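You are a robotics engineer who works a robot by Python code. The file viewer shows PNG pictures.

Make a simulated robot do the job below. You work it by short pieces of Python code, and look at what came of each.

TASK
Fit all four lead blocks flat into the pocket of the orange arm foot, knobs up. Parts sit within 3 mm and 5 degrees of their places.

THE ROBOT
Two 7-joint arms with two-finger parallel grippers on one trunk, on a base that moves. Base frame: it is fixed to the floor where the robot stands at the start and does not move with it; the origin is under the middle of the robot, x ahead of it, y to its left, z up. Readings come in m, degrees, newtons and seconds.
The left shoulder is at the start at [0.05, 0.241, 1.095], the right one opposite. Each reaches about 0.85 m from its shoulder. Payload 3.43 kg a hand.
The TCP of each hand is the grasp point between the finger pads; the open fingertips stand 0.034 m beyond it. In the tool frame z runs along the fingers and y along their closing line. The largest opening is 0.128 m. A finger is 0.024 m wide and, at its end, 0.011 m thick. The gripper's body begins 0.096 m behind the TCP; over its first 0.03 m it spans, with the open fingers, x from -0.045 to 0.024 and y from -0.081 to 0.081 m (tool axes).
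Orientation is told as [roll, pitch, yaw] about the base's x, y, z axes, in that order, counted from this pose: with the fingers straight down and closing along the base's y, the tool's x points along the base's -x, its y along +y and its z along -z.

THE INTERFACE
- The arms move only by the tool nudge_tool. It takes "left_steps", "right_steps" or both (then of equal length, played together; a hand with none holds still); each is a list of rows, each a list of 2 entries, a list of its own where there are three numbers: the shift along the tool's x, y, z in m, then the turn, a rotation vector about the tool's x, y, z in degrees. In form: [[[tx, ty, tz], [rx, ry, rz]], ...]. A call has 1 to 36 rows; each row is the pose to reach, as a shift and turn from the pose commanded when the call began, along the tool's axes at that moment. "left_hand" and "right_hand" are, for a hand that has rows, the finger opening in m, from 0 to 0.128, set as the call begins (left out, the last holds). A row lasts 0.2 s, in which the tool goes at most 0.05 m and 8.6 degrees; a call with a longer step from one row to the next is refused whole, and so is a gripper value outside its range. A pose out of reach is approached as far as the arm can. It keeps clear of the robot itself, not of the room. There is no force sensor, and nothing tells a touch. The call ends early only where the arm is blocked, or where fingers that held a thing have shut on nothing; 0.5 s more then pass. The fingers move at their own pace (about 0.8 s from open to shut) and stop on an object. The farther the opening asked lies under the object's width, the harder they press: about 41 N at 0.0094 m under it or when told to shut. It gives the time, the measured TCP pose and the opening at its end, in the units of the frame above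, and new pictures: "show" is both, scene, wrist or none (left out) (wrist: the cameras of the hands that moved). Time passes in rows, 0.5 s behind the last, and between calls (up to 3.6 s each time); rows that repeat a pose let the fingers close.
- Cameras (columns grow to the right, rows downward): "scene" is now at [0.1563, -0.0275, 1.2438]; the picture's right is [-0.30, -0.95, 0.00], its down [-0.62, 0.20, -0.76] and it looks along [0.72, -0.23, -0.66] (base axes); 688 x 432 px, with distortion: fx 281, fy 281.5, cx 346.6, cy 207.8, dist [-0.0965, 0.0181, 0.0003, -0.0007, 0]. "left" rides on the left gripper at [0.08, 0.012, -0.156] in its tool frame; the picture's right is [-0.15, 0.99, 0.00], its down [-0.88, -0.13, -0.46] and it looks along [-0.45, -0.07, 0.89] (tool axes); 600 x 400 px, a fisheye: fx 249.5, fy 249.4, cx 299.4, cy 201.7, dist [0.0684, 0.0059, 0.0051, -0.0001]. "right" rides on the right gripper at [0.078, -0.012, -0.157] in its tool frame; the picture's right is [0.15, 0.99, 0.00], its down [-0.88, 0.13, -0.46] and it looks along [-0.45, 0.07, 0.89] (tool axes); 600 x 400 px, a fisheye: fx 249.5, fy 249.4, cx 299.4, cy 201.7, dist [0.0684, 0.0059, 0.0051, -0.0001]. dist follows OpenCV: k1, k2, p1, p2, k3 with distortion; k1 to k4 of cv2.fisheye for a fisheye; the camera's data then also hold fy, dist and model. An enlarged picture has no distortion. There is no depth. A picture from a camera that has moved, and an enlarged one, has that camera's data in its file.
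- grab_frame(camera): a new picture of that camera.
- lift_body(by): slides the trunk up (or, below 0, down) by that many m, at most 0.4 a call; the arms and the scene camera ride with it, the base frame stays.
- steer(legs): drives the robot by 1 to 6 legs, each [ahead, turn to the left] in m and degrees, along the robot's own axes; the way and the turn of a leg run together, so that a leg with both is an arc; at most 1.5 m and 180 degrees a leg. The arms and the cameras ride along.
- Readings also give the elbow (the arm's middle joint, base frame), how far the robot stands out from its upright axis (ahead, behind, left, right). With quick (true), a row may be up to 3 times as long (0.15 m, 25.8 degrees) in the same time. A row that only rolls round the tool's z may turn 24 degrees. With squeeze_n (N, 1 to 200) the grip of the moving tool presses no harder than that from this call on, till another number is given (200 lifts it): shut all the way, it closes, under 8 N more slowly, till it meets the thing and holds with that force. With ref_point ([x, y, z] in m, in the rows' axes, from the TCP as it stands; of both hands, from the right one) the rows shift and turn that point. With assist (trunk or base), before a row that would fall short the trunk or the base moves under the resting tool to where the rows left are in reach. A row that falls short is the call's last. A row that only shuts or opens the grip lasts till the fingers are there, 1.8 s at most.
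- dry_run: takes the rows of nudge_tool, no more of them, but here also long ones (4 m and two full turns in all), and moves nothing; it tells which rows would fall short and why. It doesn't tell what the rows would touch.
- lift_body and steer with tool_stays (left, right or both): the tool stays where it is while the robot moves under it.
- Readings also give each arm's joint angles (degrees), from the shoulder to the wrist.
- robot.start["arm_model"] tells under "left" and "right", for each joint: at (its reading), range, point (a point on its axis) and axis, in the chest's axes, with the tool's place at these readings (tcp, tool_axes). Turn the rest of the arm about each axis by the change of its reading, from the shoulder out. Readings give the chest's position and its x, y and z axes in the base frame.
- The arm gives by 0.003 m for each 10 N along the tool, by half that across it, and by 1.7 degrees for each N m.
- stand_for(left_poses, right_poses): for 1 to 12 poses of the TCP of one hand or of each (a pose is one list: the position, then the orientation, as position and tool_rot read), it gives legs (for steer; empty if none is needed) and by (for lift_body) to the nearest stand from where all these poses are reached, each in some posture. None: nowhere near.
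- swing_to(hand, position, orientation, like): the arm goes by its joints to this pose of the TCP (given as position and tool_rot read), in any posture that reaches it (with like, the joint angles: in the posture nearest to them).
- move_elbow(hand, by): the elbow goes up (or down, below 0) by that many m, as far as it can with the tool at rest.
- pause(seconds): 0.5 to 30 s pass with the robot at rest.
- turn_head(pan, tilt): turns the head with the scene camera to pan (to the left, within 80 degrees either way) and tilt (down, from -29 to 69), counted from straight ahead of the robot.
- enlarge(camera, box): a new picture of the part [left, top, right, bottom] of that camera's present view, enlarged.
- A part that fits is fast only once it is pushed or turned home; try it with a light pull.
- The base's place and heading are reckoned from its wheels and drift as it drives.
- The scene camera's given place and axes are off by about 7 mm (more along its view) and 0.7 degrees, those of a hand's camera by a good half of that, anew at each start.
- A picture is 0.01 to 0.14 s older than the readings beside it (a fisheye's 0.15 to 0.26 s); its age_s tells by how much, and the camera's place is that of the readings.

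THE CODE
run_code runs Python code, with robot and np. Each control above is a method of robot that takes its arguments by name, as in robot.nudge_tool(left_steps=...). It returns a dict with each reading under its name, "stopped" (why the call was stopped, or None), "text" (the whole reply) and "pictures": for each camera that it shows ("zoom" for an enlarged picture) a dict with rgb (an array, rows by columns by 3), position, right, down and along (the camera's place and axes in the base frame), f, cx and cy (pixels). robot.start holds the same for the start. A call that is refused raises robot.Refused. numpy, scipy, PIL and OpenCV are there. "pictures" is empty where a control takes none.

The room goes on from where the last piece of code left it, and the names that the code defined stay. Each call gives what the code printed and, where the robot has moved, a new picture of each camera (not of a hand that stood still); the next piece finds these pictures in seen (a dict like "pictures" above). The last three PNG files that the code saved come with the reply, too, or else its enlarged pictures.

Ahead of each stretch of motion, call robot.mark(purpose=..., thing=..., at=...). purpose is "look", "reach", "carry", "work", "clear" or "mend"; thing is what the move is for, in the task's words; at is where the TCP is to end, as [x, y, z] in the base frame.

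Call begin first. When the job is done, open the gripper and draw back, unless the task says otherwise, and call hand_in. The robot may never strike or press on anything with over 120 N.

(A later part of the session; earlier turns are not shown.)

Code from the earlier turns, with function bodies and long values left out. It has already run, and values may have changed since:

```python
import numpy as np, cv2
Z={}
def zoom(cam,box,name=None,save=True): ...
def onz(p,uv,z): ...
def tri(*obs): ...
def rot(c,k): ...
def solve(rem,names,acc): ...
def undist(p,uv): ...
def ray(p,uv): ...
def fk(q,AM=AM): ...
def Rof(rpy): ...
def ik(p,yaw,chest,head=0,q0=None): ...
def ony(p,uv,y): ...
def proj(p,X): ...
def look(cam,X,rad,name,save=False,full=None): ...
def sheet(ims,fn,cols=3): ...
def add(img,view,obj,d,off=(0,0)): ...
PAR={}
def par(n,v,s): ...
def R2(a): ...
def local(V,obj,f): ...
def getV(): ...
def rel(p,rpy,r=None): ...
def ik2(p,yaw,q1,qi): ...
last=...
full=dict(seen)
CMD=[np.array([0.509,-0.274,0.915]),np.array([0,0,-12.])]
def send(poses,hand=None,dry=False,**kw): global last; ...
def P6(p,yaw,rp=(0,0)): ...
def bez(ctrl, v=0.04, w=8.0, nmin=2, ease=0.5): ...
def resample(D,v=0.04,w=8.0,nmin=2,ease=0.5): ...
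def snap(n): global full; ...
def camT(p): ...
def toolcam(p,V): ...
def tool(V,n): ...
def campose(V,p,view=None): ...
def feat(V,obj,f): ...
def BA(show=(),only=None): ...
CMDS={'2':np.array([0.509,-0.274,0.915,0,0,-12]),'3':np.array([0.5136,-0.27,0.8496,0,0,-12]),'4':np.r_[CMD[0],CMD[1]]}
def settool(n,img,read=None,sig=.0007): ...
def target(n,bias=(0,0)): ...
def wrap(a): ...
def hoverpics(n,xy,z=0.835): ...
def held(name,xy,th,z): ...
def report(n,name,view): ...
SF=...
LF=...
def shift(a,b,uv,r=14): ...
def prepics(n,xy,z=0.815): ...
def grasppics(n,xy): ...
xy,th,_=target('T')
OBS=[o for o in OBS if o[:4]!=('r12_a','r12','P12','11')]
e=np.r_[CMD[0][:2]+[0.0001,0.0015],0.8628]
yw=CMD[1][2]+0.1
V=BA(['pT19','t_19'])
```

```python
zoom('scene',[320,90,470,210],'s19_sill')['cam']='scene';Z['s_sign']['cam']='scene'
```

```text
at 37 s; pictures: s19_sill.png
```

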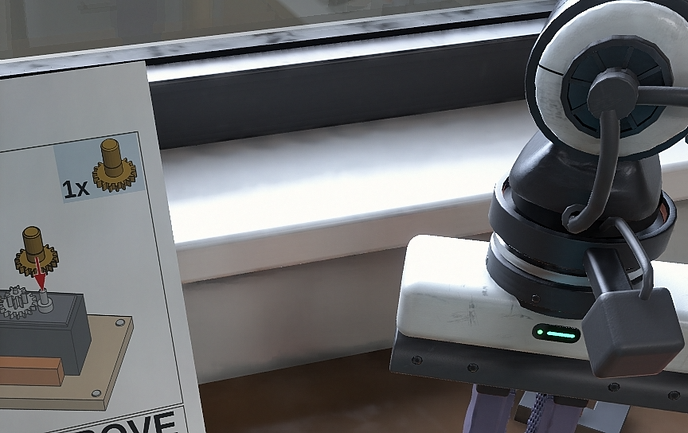

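```python
A=campose(V,Z['s_sign'],'s0');B=campose(V,Z['s19_sill'],'s19')
for a1,a2,bs in [((349,186),(686,139),[(176,247),(485,198)]),((352,208),(686,160),[(182,284),(400,246)])]:
    o,d1=ray(A,a1);_,d2=ray(A,a2);n=np.cross(d1,d2)
    for b in bs:
        o2,d=ray(B,b);print(o2+d*((o-o2)@n)/(d@n))
print('sign top',tri((A,(325,64)),(B,(144,60))))
y0=CMD[1][2];yU=-20
g=np.r_[V['pU'][:2]-[0.0005,-0.0003],0.88]
p=bez([P6(CMD[0]+[0,0,.04],y0),P6(CMD[0]+[0,0,.055],y0),P6(g+[0,0,.03],yU),P6(g+[0,0,.02],yU),P6(g,yU)],v=0.04,ease=0.25)
d=send(p,dry=True);print(p,d)
```

```text
[ 0.8694 -0.1876  0.9222]
[ 0.8494 -0.3901  0.93  ]
[ 0.8602 -0.1884  0.9009]
[ 0.8547 -0.3366  0.9022]
sign top (array([ 0.8083, -0.1525,  1.063 ]), [np.float64(0.0001921849401717424), np.float64(0.0001921849401717645)])
[[  0.6576  -0.2912   0.8703   0.       0.     -32.2274]
 [  0.6599  -0.2943   0.8865   0.       0.     -31.9455]
 [  0.6727  -0.3112   0.9009   0.       0.     -30.4015]
 [  0.6937  -0.3391   0.9067   0.       0.     -27.8496]
 [  0.7162  -0.3689   0.907    0.       0.     -25.122 ]
 [  0.7369  -0.3964   0.9036   0.       0.     -22.6109]
 [  0.7515  -0.4158   0.8972   0.       0.     -20.8342]
 [  0.7581  -0.4245   0.8865   0.       0.     -20.0372]
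 [  0.7584  -0.425    0.88     0.       0.     -20.    ]] every row is in reach
at 37 s; pictures: scene
```

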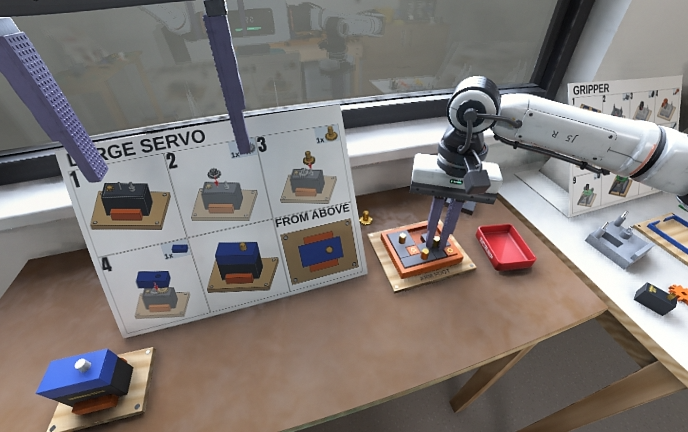

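```python
robot.mark(purpose='clear',thing='T-shaped lead block',at=CMD[0].tolist())
send([np.r_[CMD[0],CMD[1]]],hand=0.034)
assert last['right_finger_gap']>0.018
robot.mark(purpose='reach',thing='U-shaped lead block',at=[g[0],g[1],0.85])
p=np.vstack([p,P6(g-[0,0,0.002],yU)])
send(p)
prepics('20',g[:2])
```

```text
1 rows; stopped: None cmd [ 0.6575 -0.2911  0.8628] [  0.       0.     -32.2345] got [0.6572, -0.2895, 0.8638] [0.0, -0.2, -32.3] gap 0.0342 q [83.2, 58.0, -80.6, 104.9, -92.7, 94.4, -101.2] chest [0.2071, -0.0, 1.0965] t 38.1
10 rows; stopped: None cmd [ 0.7584 -0.425   0.878 ] [  0.   0. -20.] got [0.7576, -0.4244, 0.8793] [0.0, 0.1, -20.2] gap 0.0342 q [86.0, 51.9, -79.2, 65.5, -95.4, 96.1, -146.7] chest [0.2071, -0.0, 1.0965] t 40.4
20 cam-derived [ 0.7573 -0.4232  0.8778] read [ 0.7576 -0.4244  0.8793] cmd [  0.7584  -0.425    0.878    0.       0.     -20.    ]
at 40 s; pictures: scene, right, c20.png
```

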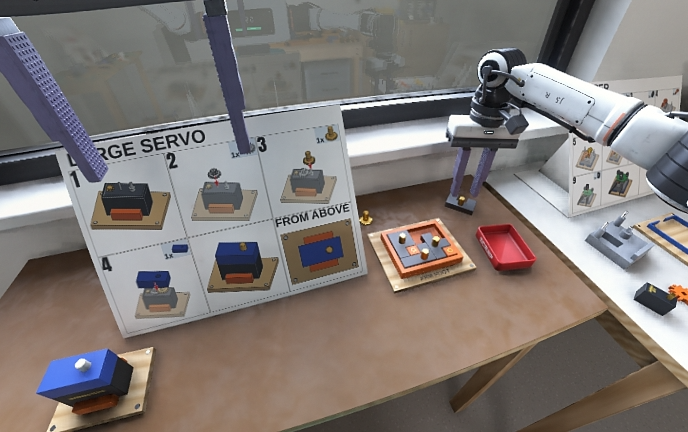

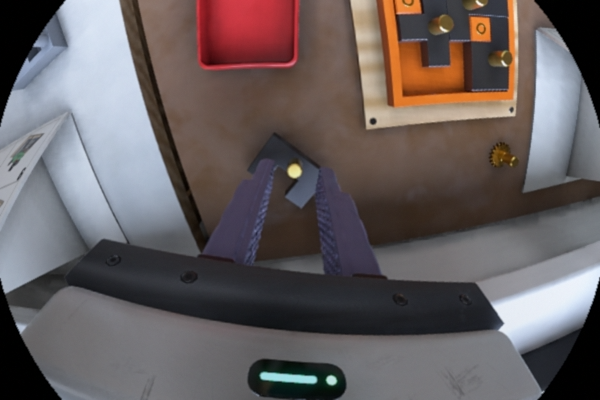

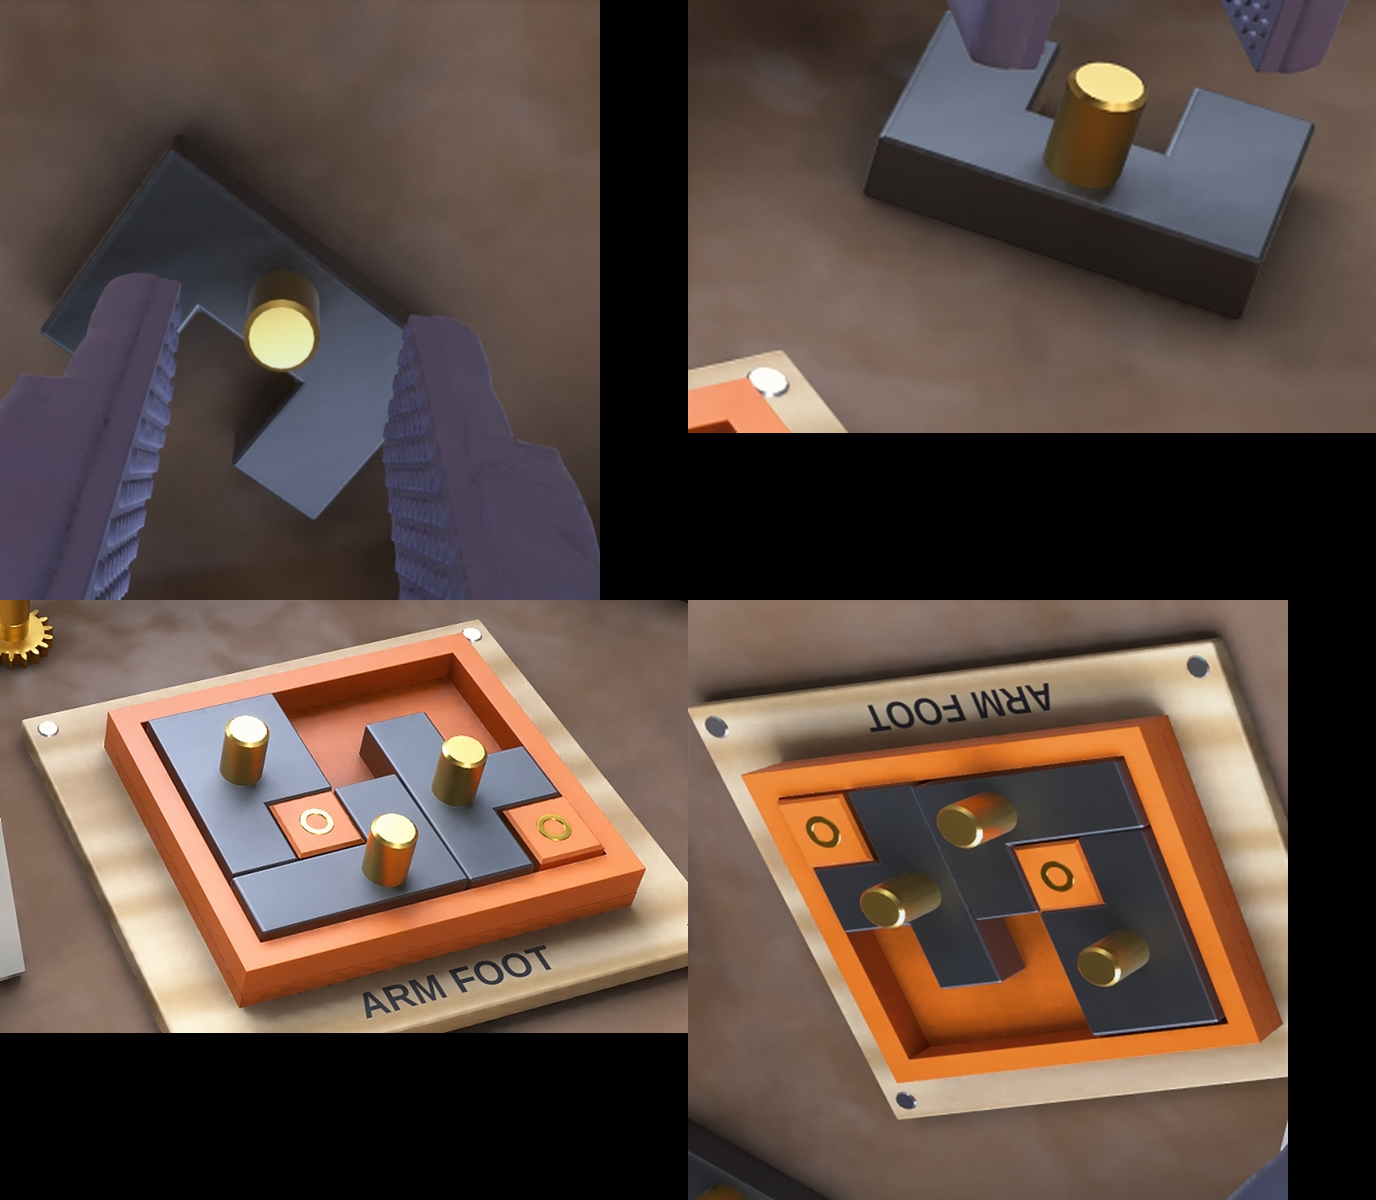

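```python
PAR['t_20'][2][:3]=0.0012
add('r20_a','r20','U',{'30':(173,149),'32':(41,331),'21':(198,306),'11':(303,381),'12':(234,463),'02':(314,519),'k':(281,338)})
add('s20_a','s20','U',{'00':(879,137),'30':(1259,259),'32':(1315,124),'22':(1196,88),'21':(1168,155),'11':(1027,110),'k':(1107,83)},(688,0))
add('s20_F','s20','F',SF|{'R11':(317,822),'S54':(473,634),'I54':(452,652)},(0,600))
held('Tf',*target('T')[:2],0.827)
add('s20_F','s20','Tf',{'00':(364,724),'01':(426,712),'30':(470,877),'31':(533,862),'21':(496,806),'22':(558,791),'12':(523,747),'k':(464,750)},(0,600))
add('l20_F','l20','F',LF,(688,600))
add('l20_F','l20','Tf',{'00':(1000,981),'01':(939,987),'31':(848,791),'12':(847,932),'k':(882,906)},(688,600))
V=BA(['pU','t_20','pTf'])
report('T','Tf','20')
t,R=tool(V,'20');print(t,CMD,R.T@(np.r_[V['pU'][:2],V['zt']]-t))
```

```text
pU [   0.7589   -0.4253 -139.3703] +- [0.0006 0.0004 0.0842]
t_20 [ 0.0012 -0.0001  0.0004 -0.0388 -0.0121  0.0374] +- [0.0004 0.0004 0.0006 0.116  0.115  0.0987]
pTf [  0.658   -0.2907 177.8282   0.8273  -0.0532   0.4443] +- [0.0005 0.0004 0.2247 0.0007 0.3622 0.3034]
rms 0.8426319374105918
('r10_a', 'r10', 'P', '01') [-2.9089  0.9035]
('s20_F', 's20', 'Tf', '21') [-2.7686  2.0369]
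('l20_F', 'l20', 'Tf', '12') [-2.8339 -1.5559]
target [ 0.6585 -0.2922] 178.17432272559807 z [0.8271] err [-0.0005  0.0016] -0.346141044738971 height [0.0002] tilt [-0.0532  0.4443]
tool [ 0.7591 -0.4245  0.8787] [ -0.0232   0.0459 -20.0088] knob in tool [0.1407 0.0912 0.0515]
[ 0.7591 -0.4245  0.8787] [array([ 0.7584, -0.425 ,  0.878 ]), array([  0.,   0., -20.])] [-0.0001 -0.0008  0.0662]
at 40 s; pictures: none, as the robot has not moved
```

```python
g=np.array([0.7589,-0.4258,0.8485])
robot.mark(purpose='reach',thing='U-shaped lead block',at=g.tolist())
send(bez([P6(g+[0,0,.018],yU),P6(g,yU)],v=0.015))
grasppics('21',g[:2])
```

```text
4 rows; stopped: None cmd [ 0.7589 -0.4258  0.8485] [  0.   0. -20.] got [0.7586, -0.4255, 0.8499] [0.0, 0.1, -20.2] gap 0.0342 q [83.1, 51.9, -79.7, 65.2, -95.8, 92.8, -147.0] chest [0.2071, -0.0, 1.0965] t 41.5
21 cam-derived [ 0.759  -0.4251  0.849 ] read [ 0.7586 -0.4255  0.8499] cmd [  0.7589  -0.4258   0.8485   0.       0.     -20.    ]
at 42 s; pictures: scene, right, c21.png
```

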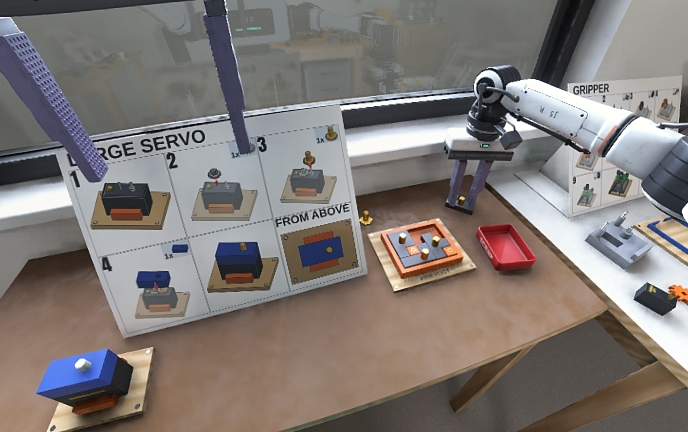

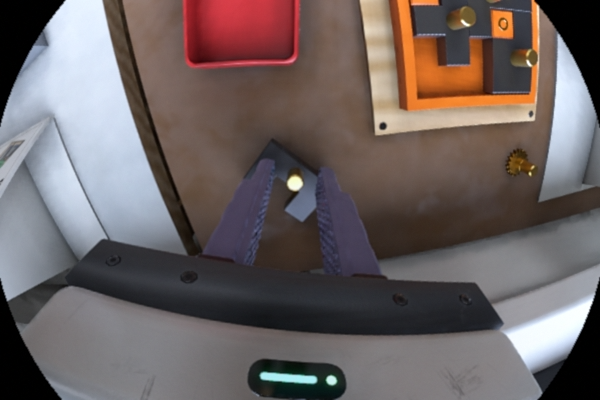

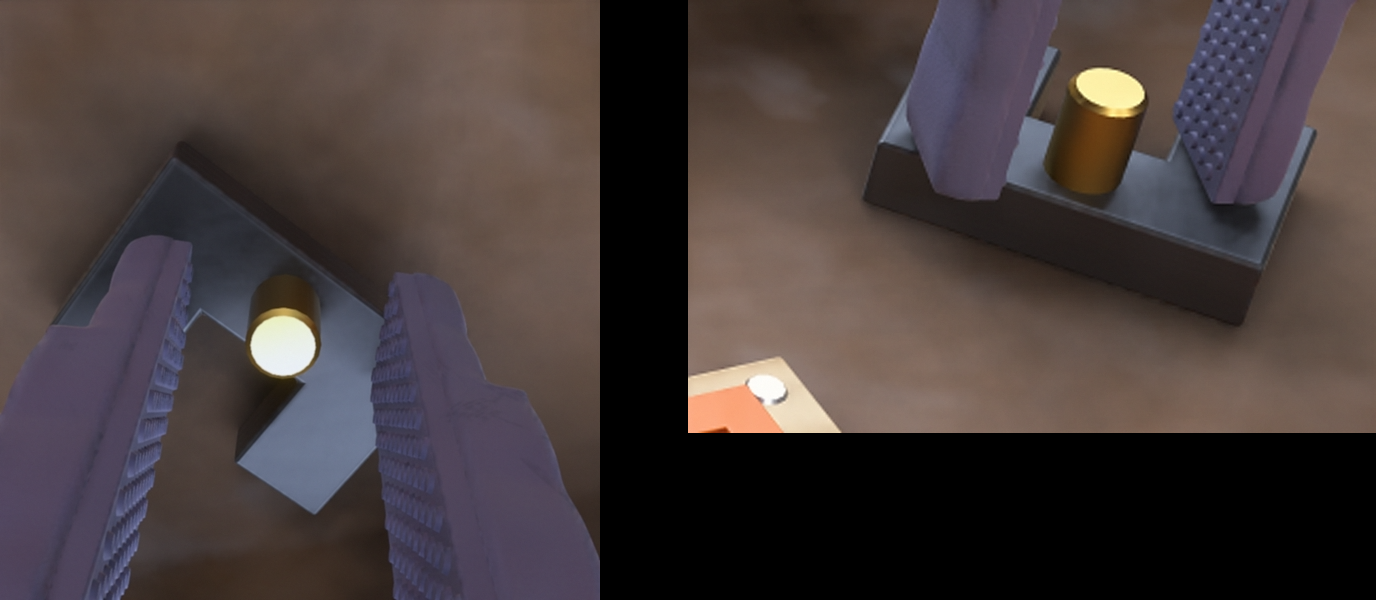

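```python
add('r21_a','r21','U',{'30':(175,157),'21':(201,310),'11':(304,383),'12':(236,461),'02':(316,514),'k':(283,346)})
V=BA(['t_21'],only=['t_21']);t,R=tool(V,'21');kt=R.T@(np.r_[V['pU'][:2],V['zt']]-t);print(t,kt)
xy,th,_=target('U');yaw=yU-0.1+wrap(th-V['pU'][2])
h=np.r_[xy+[-0.00045,0.00055]+R2(yaw)@[kt[0],0]-[0.0003,0.0003],0.8825]
p=bez([P6(CMD[0]+[0,0,.045],yU),P6(CMD[0]+[0,0,.065],yU),P6([0.715,-0.37,0.915],-90),P6(h+[0,0,.04],yaw),P6(h+[0,0,.035],yaw),P6(h+[0,0,.002],yaw)],v=0.035,w=8.3,ease=0.3)
p=np.vstack([p,P6(h+[0,0,.0004],yaw),P6(h,yaw)])
d=send(p,dry=True);print(p,d)
assert 'every row' in d and np.abs(kt[:2]).max()<0.0025
robot.mark(purpose='reach',thing='U-shaped lead block',at=CMD[0].tolist())
send([np.r_[CMD[0],CMD[1]]],hand=0.0)
assert 0.009<last['right_finger_gap']<0.016
robot.mark(purpose='carry',thing='U-shaped lead block',at=[h[0],h[1],0.863])
send(p)
hoverpics('22',xy)
```

```text
t_21 [ 0.0007 -0.0001  0.0018 -0.0397 -0.0644  0.0024] +- [0.0002 0.0001 0.0004 0.1164 0.1136 0.0987]
rms 0.842018900180616
('r10_a', 'r10', 'P', '01') [-2.9089  0.9035]
('s20_F', 's20', 'Tf', '21') [-2.7686  2.0369]
('l20_F', 'l20', 'Tf', '12') [-2.8339 -1.5559]
[ 0.7596 -0.4256  0.8508] [0.0008 0.0001 0.0383]
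[[   0.7589   -0.4258    0.8567    0.        0.      -20.0436]
 [   0.7578   -0.4243    0.8752    0.        0.      -21.8443]
 [   0.7539   -0.4183    0.8898    0.        0.      -28.6885]
 [   0.7495   -0.411     0.8973    0.        0.      -36.8396]
 [   0.7453   -0.4035    0.902     0.        0.      -44.9907]
 [   0.7412   -0.3959    0.9054    0.        0.      -53.1419]
 [   0.7373   -0.3881    0.9079    0.        0.      -61.293 ]
 [   0.7334   -0.3802    0.91      0.        0.      -69.4441]
 [   0.7297   -0.3721    0.9116    0.        0.      -77.5952]
 [   0.7261   -0.364     0.9129    0.        0.      -85.7463]
 [   0.7226   -0.3557    0.9139    0.        0.      -93.8975]
 [   0.7191   -0.3473    0.9146    0.        0.     -102.0486]
 [   0.7158   -0.3387    0.9151    0.        0.     -110.1997]
 [   0.7127   -0.33      0.9152    0.        0.     -118.3508]
 [   0.7096   -0.3212    0.9148    0.        0.     -126.502 ]
 [   0.7067   -0.3122    0.9137    0.        0.     -134.6531]
 [   0.704    -0.303     0.9111    0.        0.     -142.8042]
 [   0.702    -0.2954    0.9055    0.        0.     -149.4066]
 [   0.7012   -0.2917    0.8917    0.        0.     -152.4813]
 [   0.7012   -0.2916    0.8845    0.        0.     -152.5554]
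 [   0.7012   -0.2916    0.8829    0.        0.     -152.5554]
 [   0.7012   -0.2916    0.8825    0.        0.     -152.5554]] every row is in reach
1 rows; stopped: None cmd [ 0.7589 -0.4258  0.8485] [  0.   0. -20.] got [0.7586, -0.4256, 0.8499] [0.0, 0.1, -20.2] gap 0.0123 q [83.1, 51.9, -79.7, 65.2, -95.9, 92.7, -147.0] chest [0.2071, -0.0, 1.0965] t 42.3
22 rows; stopped: None cmd [ 0.7012 -0.2916  0.8825] [   0.        0.     -152.5554] got [0.7019, -0.2911, 0.8842] [0.1, -0.2, -152.5] gap 0.0123 q [85.0, 51.6, -78.9, 93.4, -92.8, 97.6, 13.9] chest [0.2073, -0.0001, 1.0966] t 47.0
22 cam-derived [ 0.7007 -0.2917  0.8828] read [ 0.7019 -0.2911  0.8842] cmd [   0.7012   -0.2916    0.8825    0.        0.     -152.5554]
at 47 s; pictures: scene, right, c22.png
```

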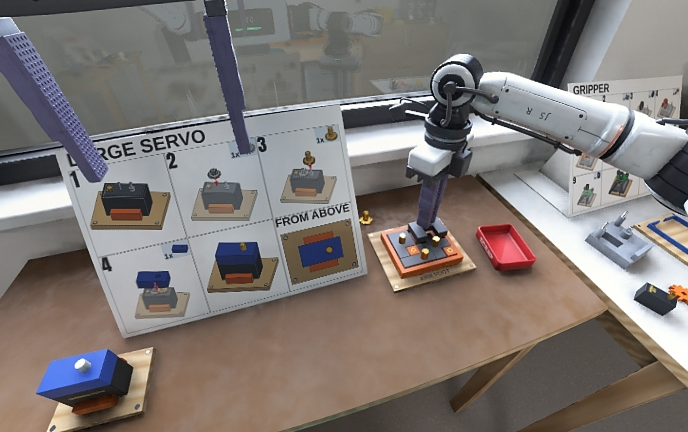

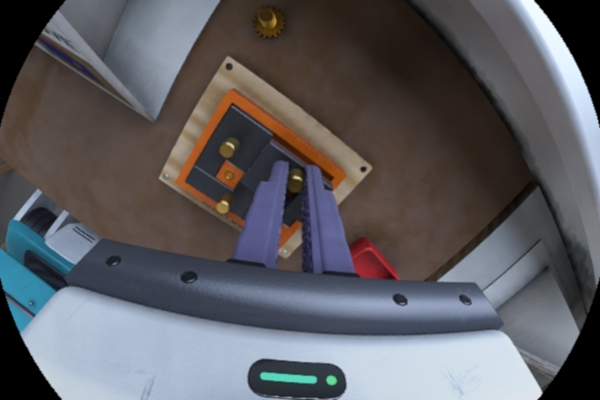

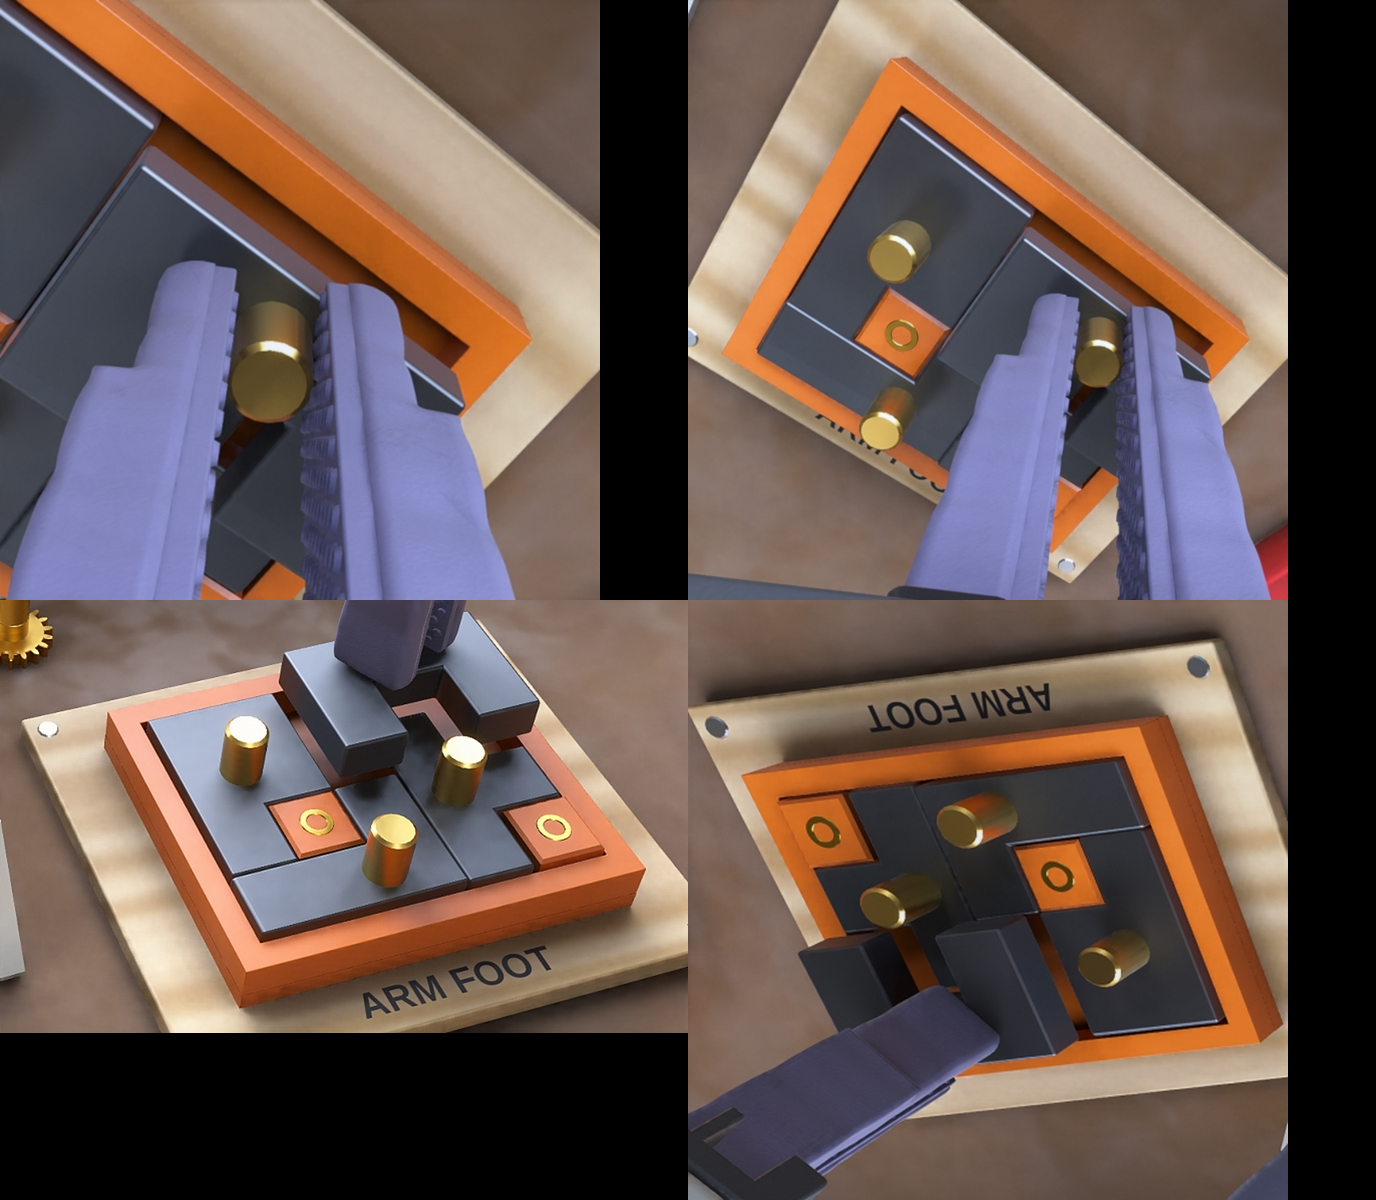

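```python
OBS=[o for o in OBS if o[:4] not in [('s20_F','s20','Tf','21'),('l20_F','l20','Tf','12')]]
held('U22',xy,th,0.846)
add('r22_a','r22','U22',{'30':(143,164),'00':(465,406),'k':(269,385)})
add('r22_a','r22','F',{'I54':(470,346),'O54':(532,338)})
add('r22_F','r22','F',{'O04':(891,60),'O00':(722,354),'O54':(1250,338),'I04':(902,106),'I54':(1212,343),'I00':(757,351),'S50':(1066,565),'R11':(901,335)},(688,0))
add('s22_F','s22','F',SF|{'R11':(317,822)},(0,600))
add('s22_F','s22','U22',{'30':(283,653),'32':(344,745),'22':(406,730),'12':(480,714),'02':(540,700),'11':(443,671)},(0,600))
add('l22_F','l22','F',{k:v for k,v in LF.items() if k not in('O54','I54','S54')}|{'R40':(823,832)},(688,600))
add('l22_F','l22','U22',{'30':(1055,1056),'32':(997,930),'22':(935,936),'12':(859,944),'02':(799,952)},(688,600))
V=BA(['pF','pU22','t_22','cam_right'])
report('U','U22','22');report('T','Tf','22')
```

```text
pF [  0.6706  -0.2685 -91.8242] +- [0.0003 0.0002 0.0472]
pU22 [ 0.7005 -0.2909 87.7233  0.8457  0.1292  1.1057] +- [0.0003 0.0003 0.1566 0.0006 0.2429 0.3556]
t_22 [-0.0005  0.0006 -0.0005 -0.063  -0.0152 -0.0792] +- [0.0005 0.0003 0.0003 0.1017 0.1042 0.0671]
cam_right [ 0.0044  0.0022  0.0085 -0.073  -0.2271 -0.232 ] +- [0.0002 0.0004 0.0005 0.0585 0.0511 0.0349]
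rms 0.8337204813576957
('r10_a', 'r10', 'P', '01') [-2.9049  0.9052]
('s22_F', 's22', 'U22', '11') [-0.6474 -4.2882]
target [ 0.7027 -0.2916] 88.17575170893087 z [0.8269] err [-0.0022  0.0006] -0.45240641382628155 height [0.0188] tilt [0.1292 1.1057]
tool [ 0.7007 -0.2909  0.8825] [   0.1502   -0.1194 -152.5973] knob in tool [-0.0002 -0.0002  0.0368]
target [ 0.6587 -0.2923] 178.17575170893087 z [0.8269] err [-0.0009  0.002 ] -0.7561451602625198 height [0.0008] tilt [-0.4472  0.6606]
tool [ 0.7007 -0.2909  0.8825] [   0.1502   -0.1194 -152.5973] knob in tool [-0.0376 -0.0204  0.0548]
at 47 s; pictures: none, as the robot has not moved
```

```python
e=CMD[0]+[0.0014,0.0003,-0.003];yw=CMD[1][2]+0.3
robot.mark(purpose='carry',thing='U-shaped lead block',at=[e[0],e[1],0.863])
send([P6(CMD[0]+(e-CMD[0])*[1,1,.7],yw),P6(e,yw)])
n='23';snap(n);CMDS[n]=np.r_[CMD[0],CMD[1]]
look('right',np.r_[xy,0.835],0.05,f'r{n}_a',full=full['right'])
look('right',np.r_[V['pF'][:2],0.82],0.09,f'r{n}_F',full=full['right'])
look('scene',np.r_[V['pF'][:2],0.83],0.085,f's{n}_F',full=full['scene'])
look('left',np.r_[V['pF'][:2],0.83],0.085,f'l{n}_F',full=full['left'])
look('scene',[0.68,-0.29,0.835],0.05,f's{n}_a',full=full['scene'])
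look('left',[0.68,-0.29,0.835],0.05,f'l{n}_a',full=full['left'])
settool(n,f'r{n}_a')
sheet([Z[c]['rgb'] for c in [f'r{n}_a',f'r{n}_F',f's{n}_a',f's{n}_F',f'l{n}_F',f'l{n}_a']],f'c{n}.png',3)
```

```text
2 rows; stopped: None cmd [ 0.7026 -0.2913  0.8795] [   0.        0.     -152.2554] got [0.7029, -0.2912, 0.8802] [0.1, -0.2, -152.5] gap 0.0123 q [84.7, 51.4, -79.0, 93.0, -93.1, 97.2, 13.6] chest [0.2073, -0.0001, 1.0966] t 47.6
23 cam-derived [ 0.7026 -0.2913  0.8781] read [ 0.7029 -0.2912  0.8802] cmd [   0.7026   -0.2913    0.8795    0.        0.     -152.2554]
at 48 s; pictures: scene, right
```

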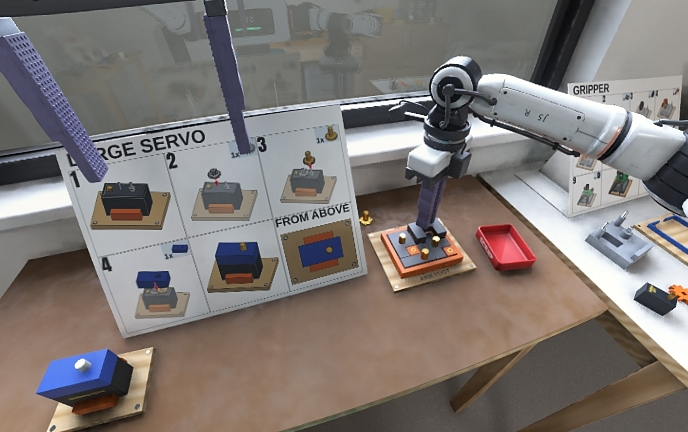

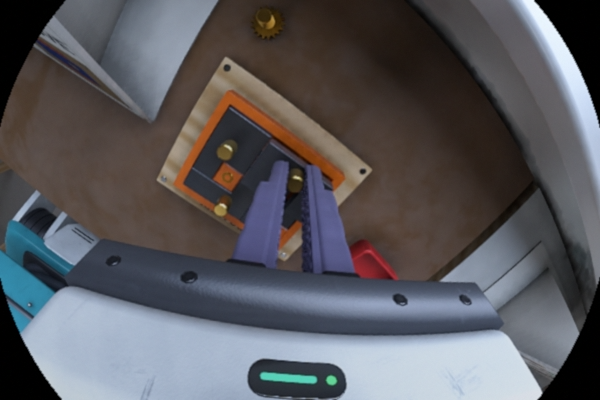

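View /workdir/runs/start0/c23.png

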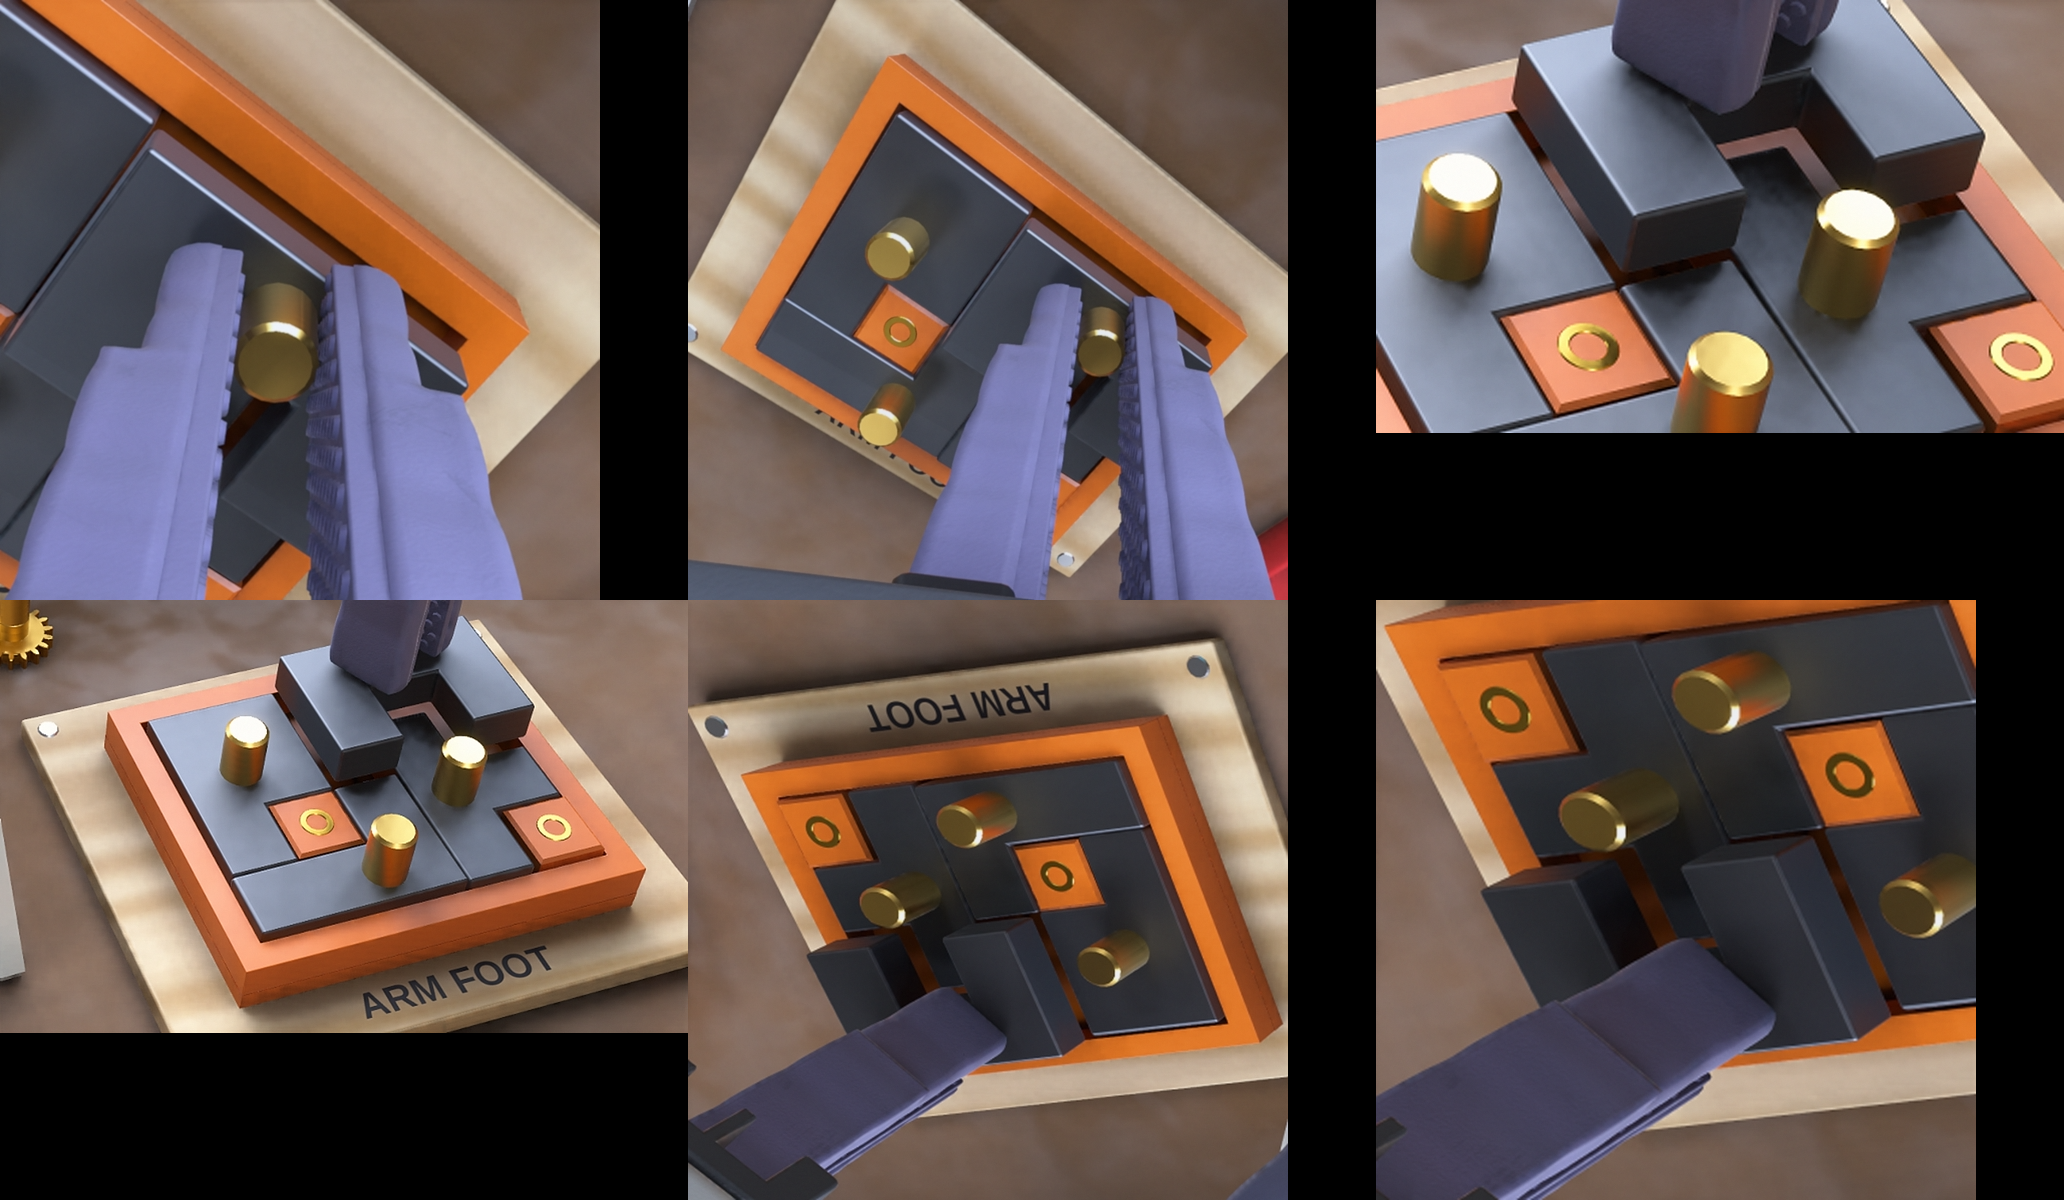

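```python
held('U23',xy,th,0.843)
add('r23_a','r23','U23',{'30':(151,147),'00':(469,389),'k':(275,366),'32':(6,354)})
add('r23_a','r23','F',{'I54':(468,340),'O54':(529,331)})
add('r23_F','r23','F',{'O04':(889,57),'O00':(722,350),'O54':(1247,333),'I04':(900,103),'I54':(1210,338),'I00':(756,347),'S50':(1065,560),'R11':(900,331)},(688,0))
add('s23_F','s23','F',SF|{'R11':(317,822)},(0,600))
add('s23_a','s23','F',{'R11':(1588,346),'R40':(2021,356)},(1376,0))
add('s23_a','s23','U23',{'30':(1521,46),'32':(1633,217),'22':(1745,188),'12':(1877,159),'02':(1986,133)},(1376,0))
add('s23_a','s23','Tf',{'k':(1857,213),'01':(1787,146),'12':(1965,210),'22':(2029,291)},(1376,0))
add('l23_F','l23','F',{k:v for k,v in LF.items() if k not in('O54','I54','S54')}|{'R40':(823,832)},(688,600))
add('l23_a','l23','F',{'R11':(1850,775),'R40':(1505,709)},(1376,600))
add('l23_a','l23','U23',{'30':(1858,1040),'32':(1773,854),'22':(1682,864),'12':(1571,878),'02':(1481,889)},(1376,600))
add('l23_a','l23','Tf',{'k':(1591,820),'31':(1543,650),'22':(1491,765),'12':(1537,857)},(1376,600))
V=BA(['pF','pU23','t_23'])
report('U','U23','23');report('T','Tf','23');report('P','Pf','23');report('L','Lg','23')
```

```text
pF [  0.6707  -0.2685 -91.811 ] +- [0.0002 0.0002 0.0464]
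pU23 [ 0.702  -0.2913 87.9614  0.8427 -0.6008  0.4297] +- [0.0003 0.0002 0.125  0.0006 0.1765 0.265 ]
t_23 [-0.0003  0.0003  0.0003 -0.1443 -0.0635 -0.1006] +- [0.0004 0.0002 0.0003 0.0993 0.1028 0.0663]
rms 0.8511777063356198
('r10_a', 'r10', 'P', '01') [-2.9095  0.9001]
('s22_F', 's22', 'U22', '11') [-0.6653 -4.2686]
('r23_a', 'r23', 'U23', '32') [-2.1403 -2.3547]
('l23_a', 'l23', 'Tf', '12') [-1.803  -2.4186]
target [ 0.7028 -0.2916] 88.18896002122919 z [0.8269] err [-0.0007  0.0002] -0.2275673516839447 height [0.0158] tilt [-0.6008  0.4297]
tool [ 0.7024 -0.291   0.8797] [   0.2331   -0.1082 -152.4975] knob in tool [-0.0004 -0.      0.0369]
target [ 0.6588 -0.2924] 178.1889600212292 z [0.8269] err [-0.0005  0.0015] -0.6612876223595947 height [-0.] tilt [-0.4313  0.4612]
tool [ 0.7024 -0.291   0.8797] [   0.2331   -0.1082 -152.4975] knob in tool [-0.0389 -0.0207  0.0527]
target [ 0.6875 -0.2339] -1.8110399787708076 z [0.8269] err [-0.0006 -0.0002] -0.20699772888491452 height [-0.0006] tilt [0.0575 0.1882]
tool [ 0.7024 -0.291   0.8797] [   0.2331   -0.1082 -152.4975] knob in tool [ 0.0126 -0.0579  0.0531]
target [ 0.638  -0.2565] -91.81103997877081 z [0.8269] err [0.     0.0006] -0.11896541880912537 height [-0.0001] tilt [-0.2748  0.0022]
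tool [ 0.7024 -0.291   0.8797] [   0.2331   -0.1082 -152.4975] knob in tool [-0.0408 -0.061   0.0527]
at 48 s; pictures: none, as the robot has not moved
```

```python
e=np.r_[CMD[0][:2]+[0.0001,0.0003],0.8626]
robot.mark(purpose='carry',thing='U-shaped lead block',at=e.tolist())
send([P6([e[0],e[1],z],yw) for z in (0.8778,0.8745,0.8705,0.8665,0.8636,0.8626)])
hoverpics('24',xy,0.827)
```

```text
6 rows; stopped: None cmd [ 0.7027 -0.291   0.8626] [   0.        0.     -152.2554] got [0.7034, -0.2913, 0.8642] [0.0, -0.2, -152.5] gap 0.0123 q [83.1, 51.6, -79.5, 93.3, -94.1, 95.4, 13.6] chest [0.2073, -0.0001, 1.0966] t 48.9
24 cam-derived [ 0.7019 -0.2917  0.8623] read [ 0.7034 -0.2913  0.8642] cmd [   0.7027   -0.291     0.8626    0.        0.     -152.2554]
at 49 s; pictures: scene, right, c24.png
```

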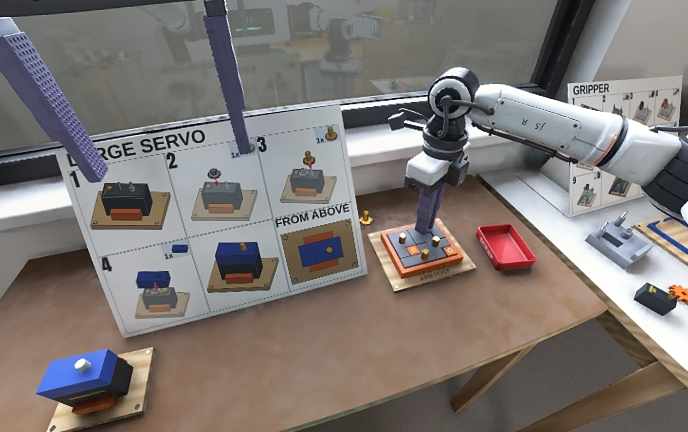

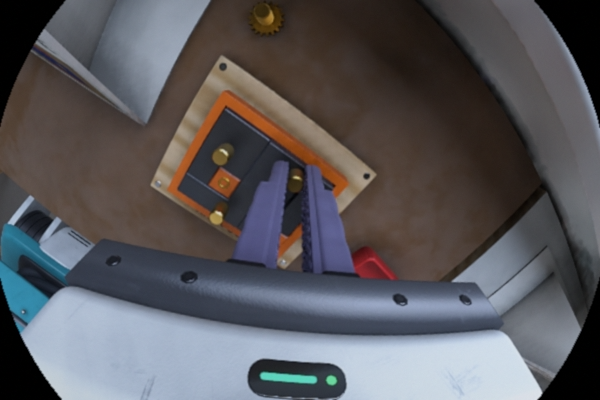

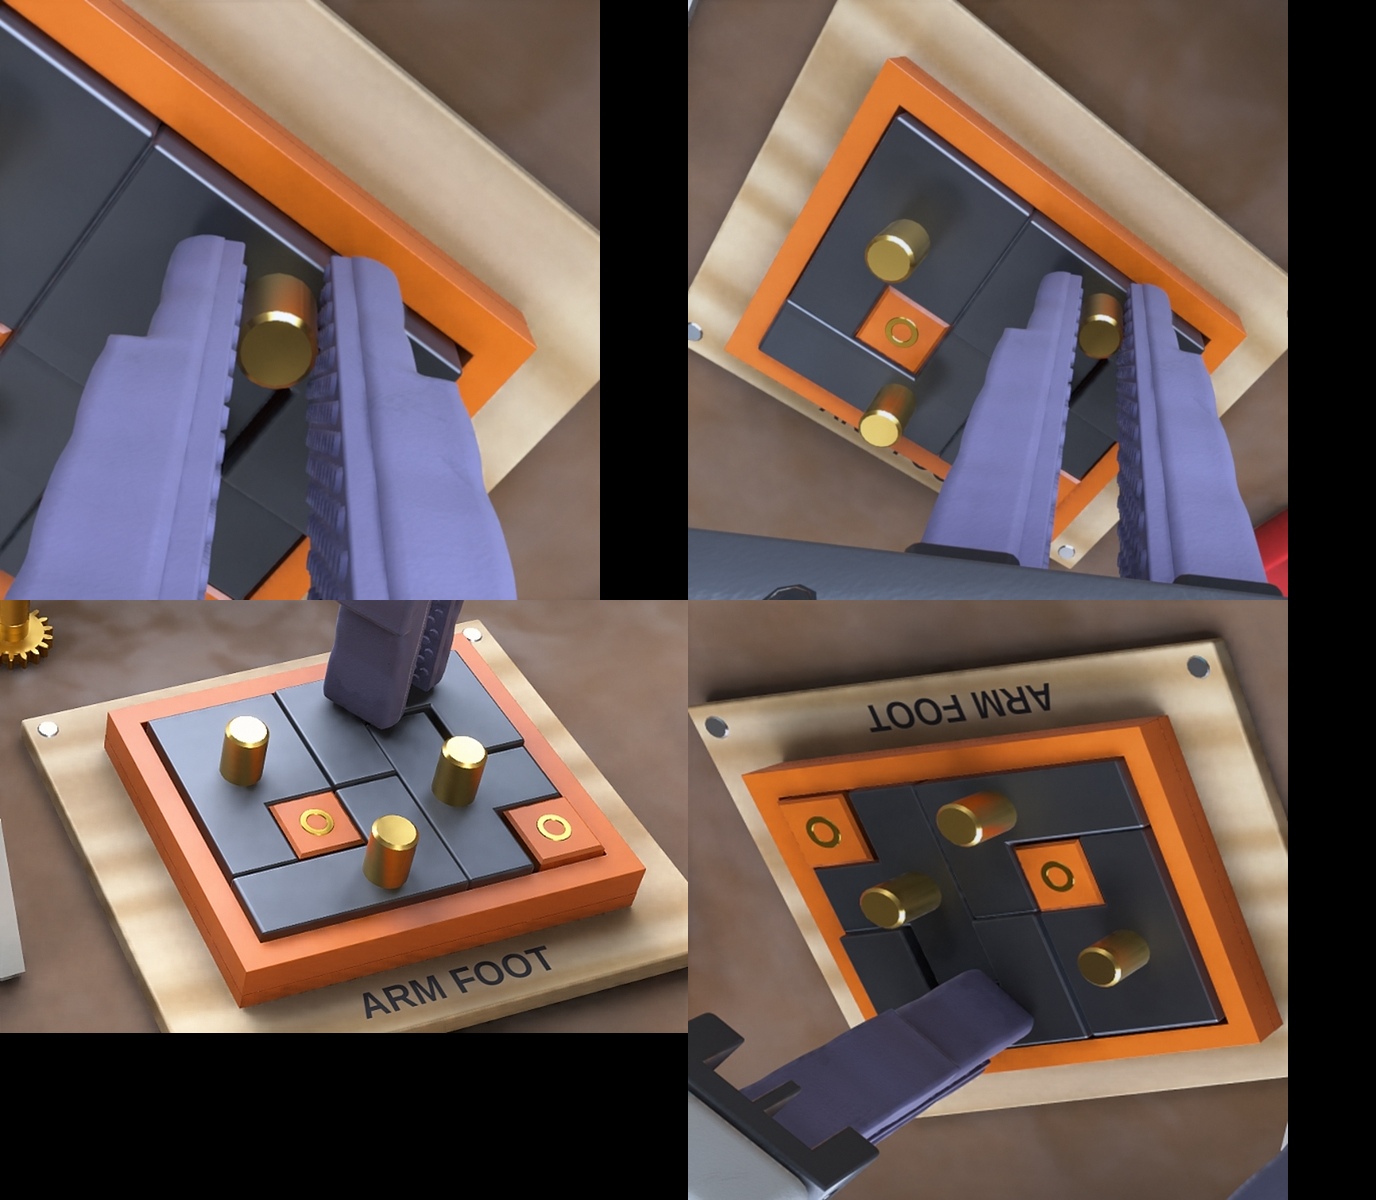

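```python
e=np.array([0.64,-0.37,1.0])
p=bez([P6(CMD[0]+[0,0,.05],yw),P6(CMD[0]+[0,0,.10],yw),P6(e,yw)],v=0.035,ease=0.3)
d=send(p,dry=True);print(d)
assert 'every row' in d
robot.mark(purpose='clear',thing='U-shaped lead block',at=e.tolist())
send([np.r_[CMD[0],CMD[1]]],hand=0.04)
assert last['right_finger_gap']>0.018
send(p)
snap('25')
for c in full: look(c,np.r_[V['pF'][:2],0.83],0.085,f'{c[0]}25_F',full=full[c])
sheet([Z[c+'25_F']['rgb'] for c in 'slr'],'c25.png',2)
```

```text
every row is in reach
1 rows; stopped: None cmd [ 0.7027 -0.291   0.8626] [   0.        0.     -152.2554] got [0.7014, -0.2912, 0.8622] [0.0, -0.2, -152.5] gap 0.0404 q [82.9, 51.8, -79.5, 93.4, -94.2, 95.2, 13.5] chest [0.2071, 0.0001, 1.0966] t 49.7
9 rows; stopped: None cmd [ 0.64 -0.37  1.  ] [   0.        0.     -152.2554] got [0.6399, -0.3704, 0.9984] [0.0, -0.1, -152.4] gap 0.0404 q [99.0, 65.6, -76.2, 99.0, -82.6, 111.1, 7.7] chest [0.2066, -0.0004, 1.099] t 52.1
at 52 s; pictures: scene, right, c25.png
```

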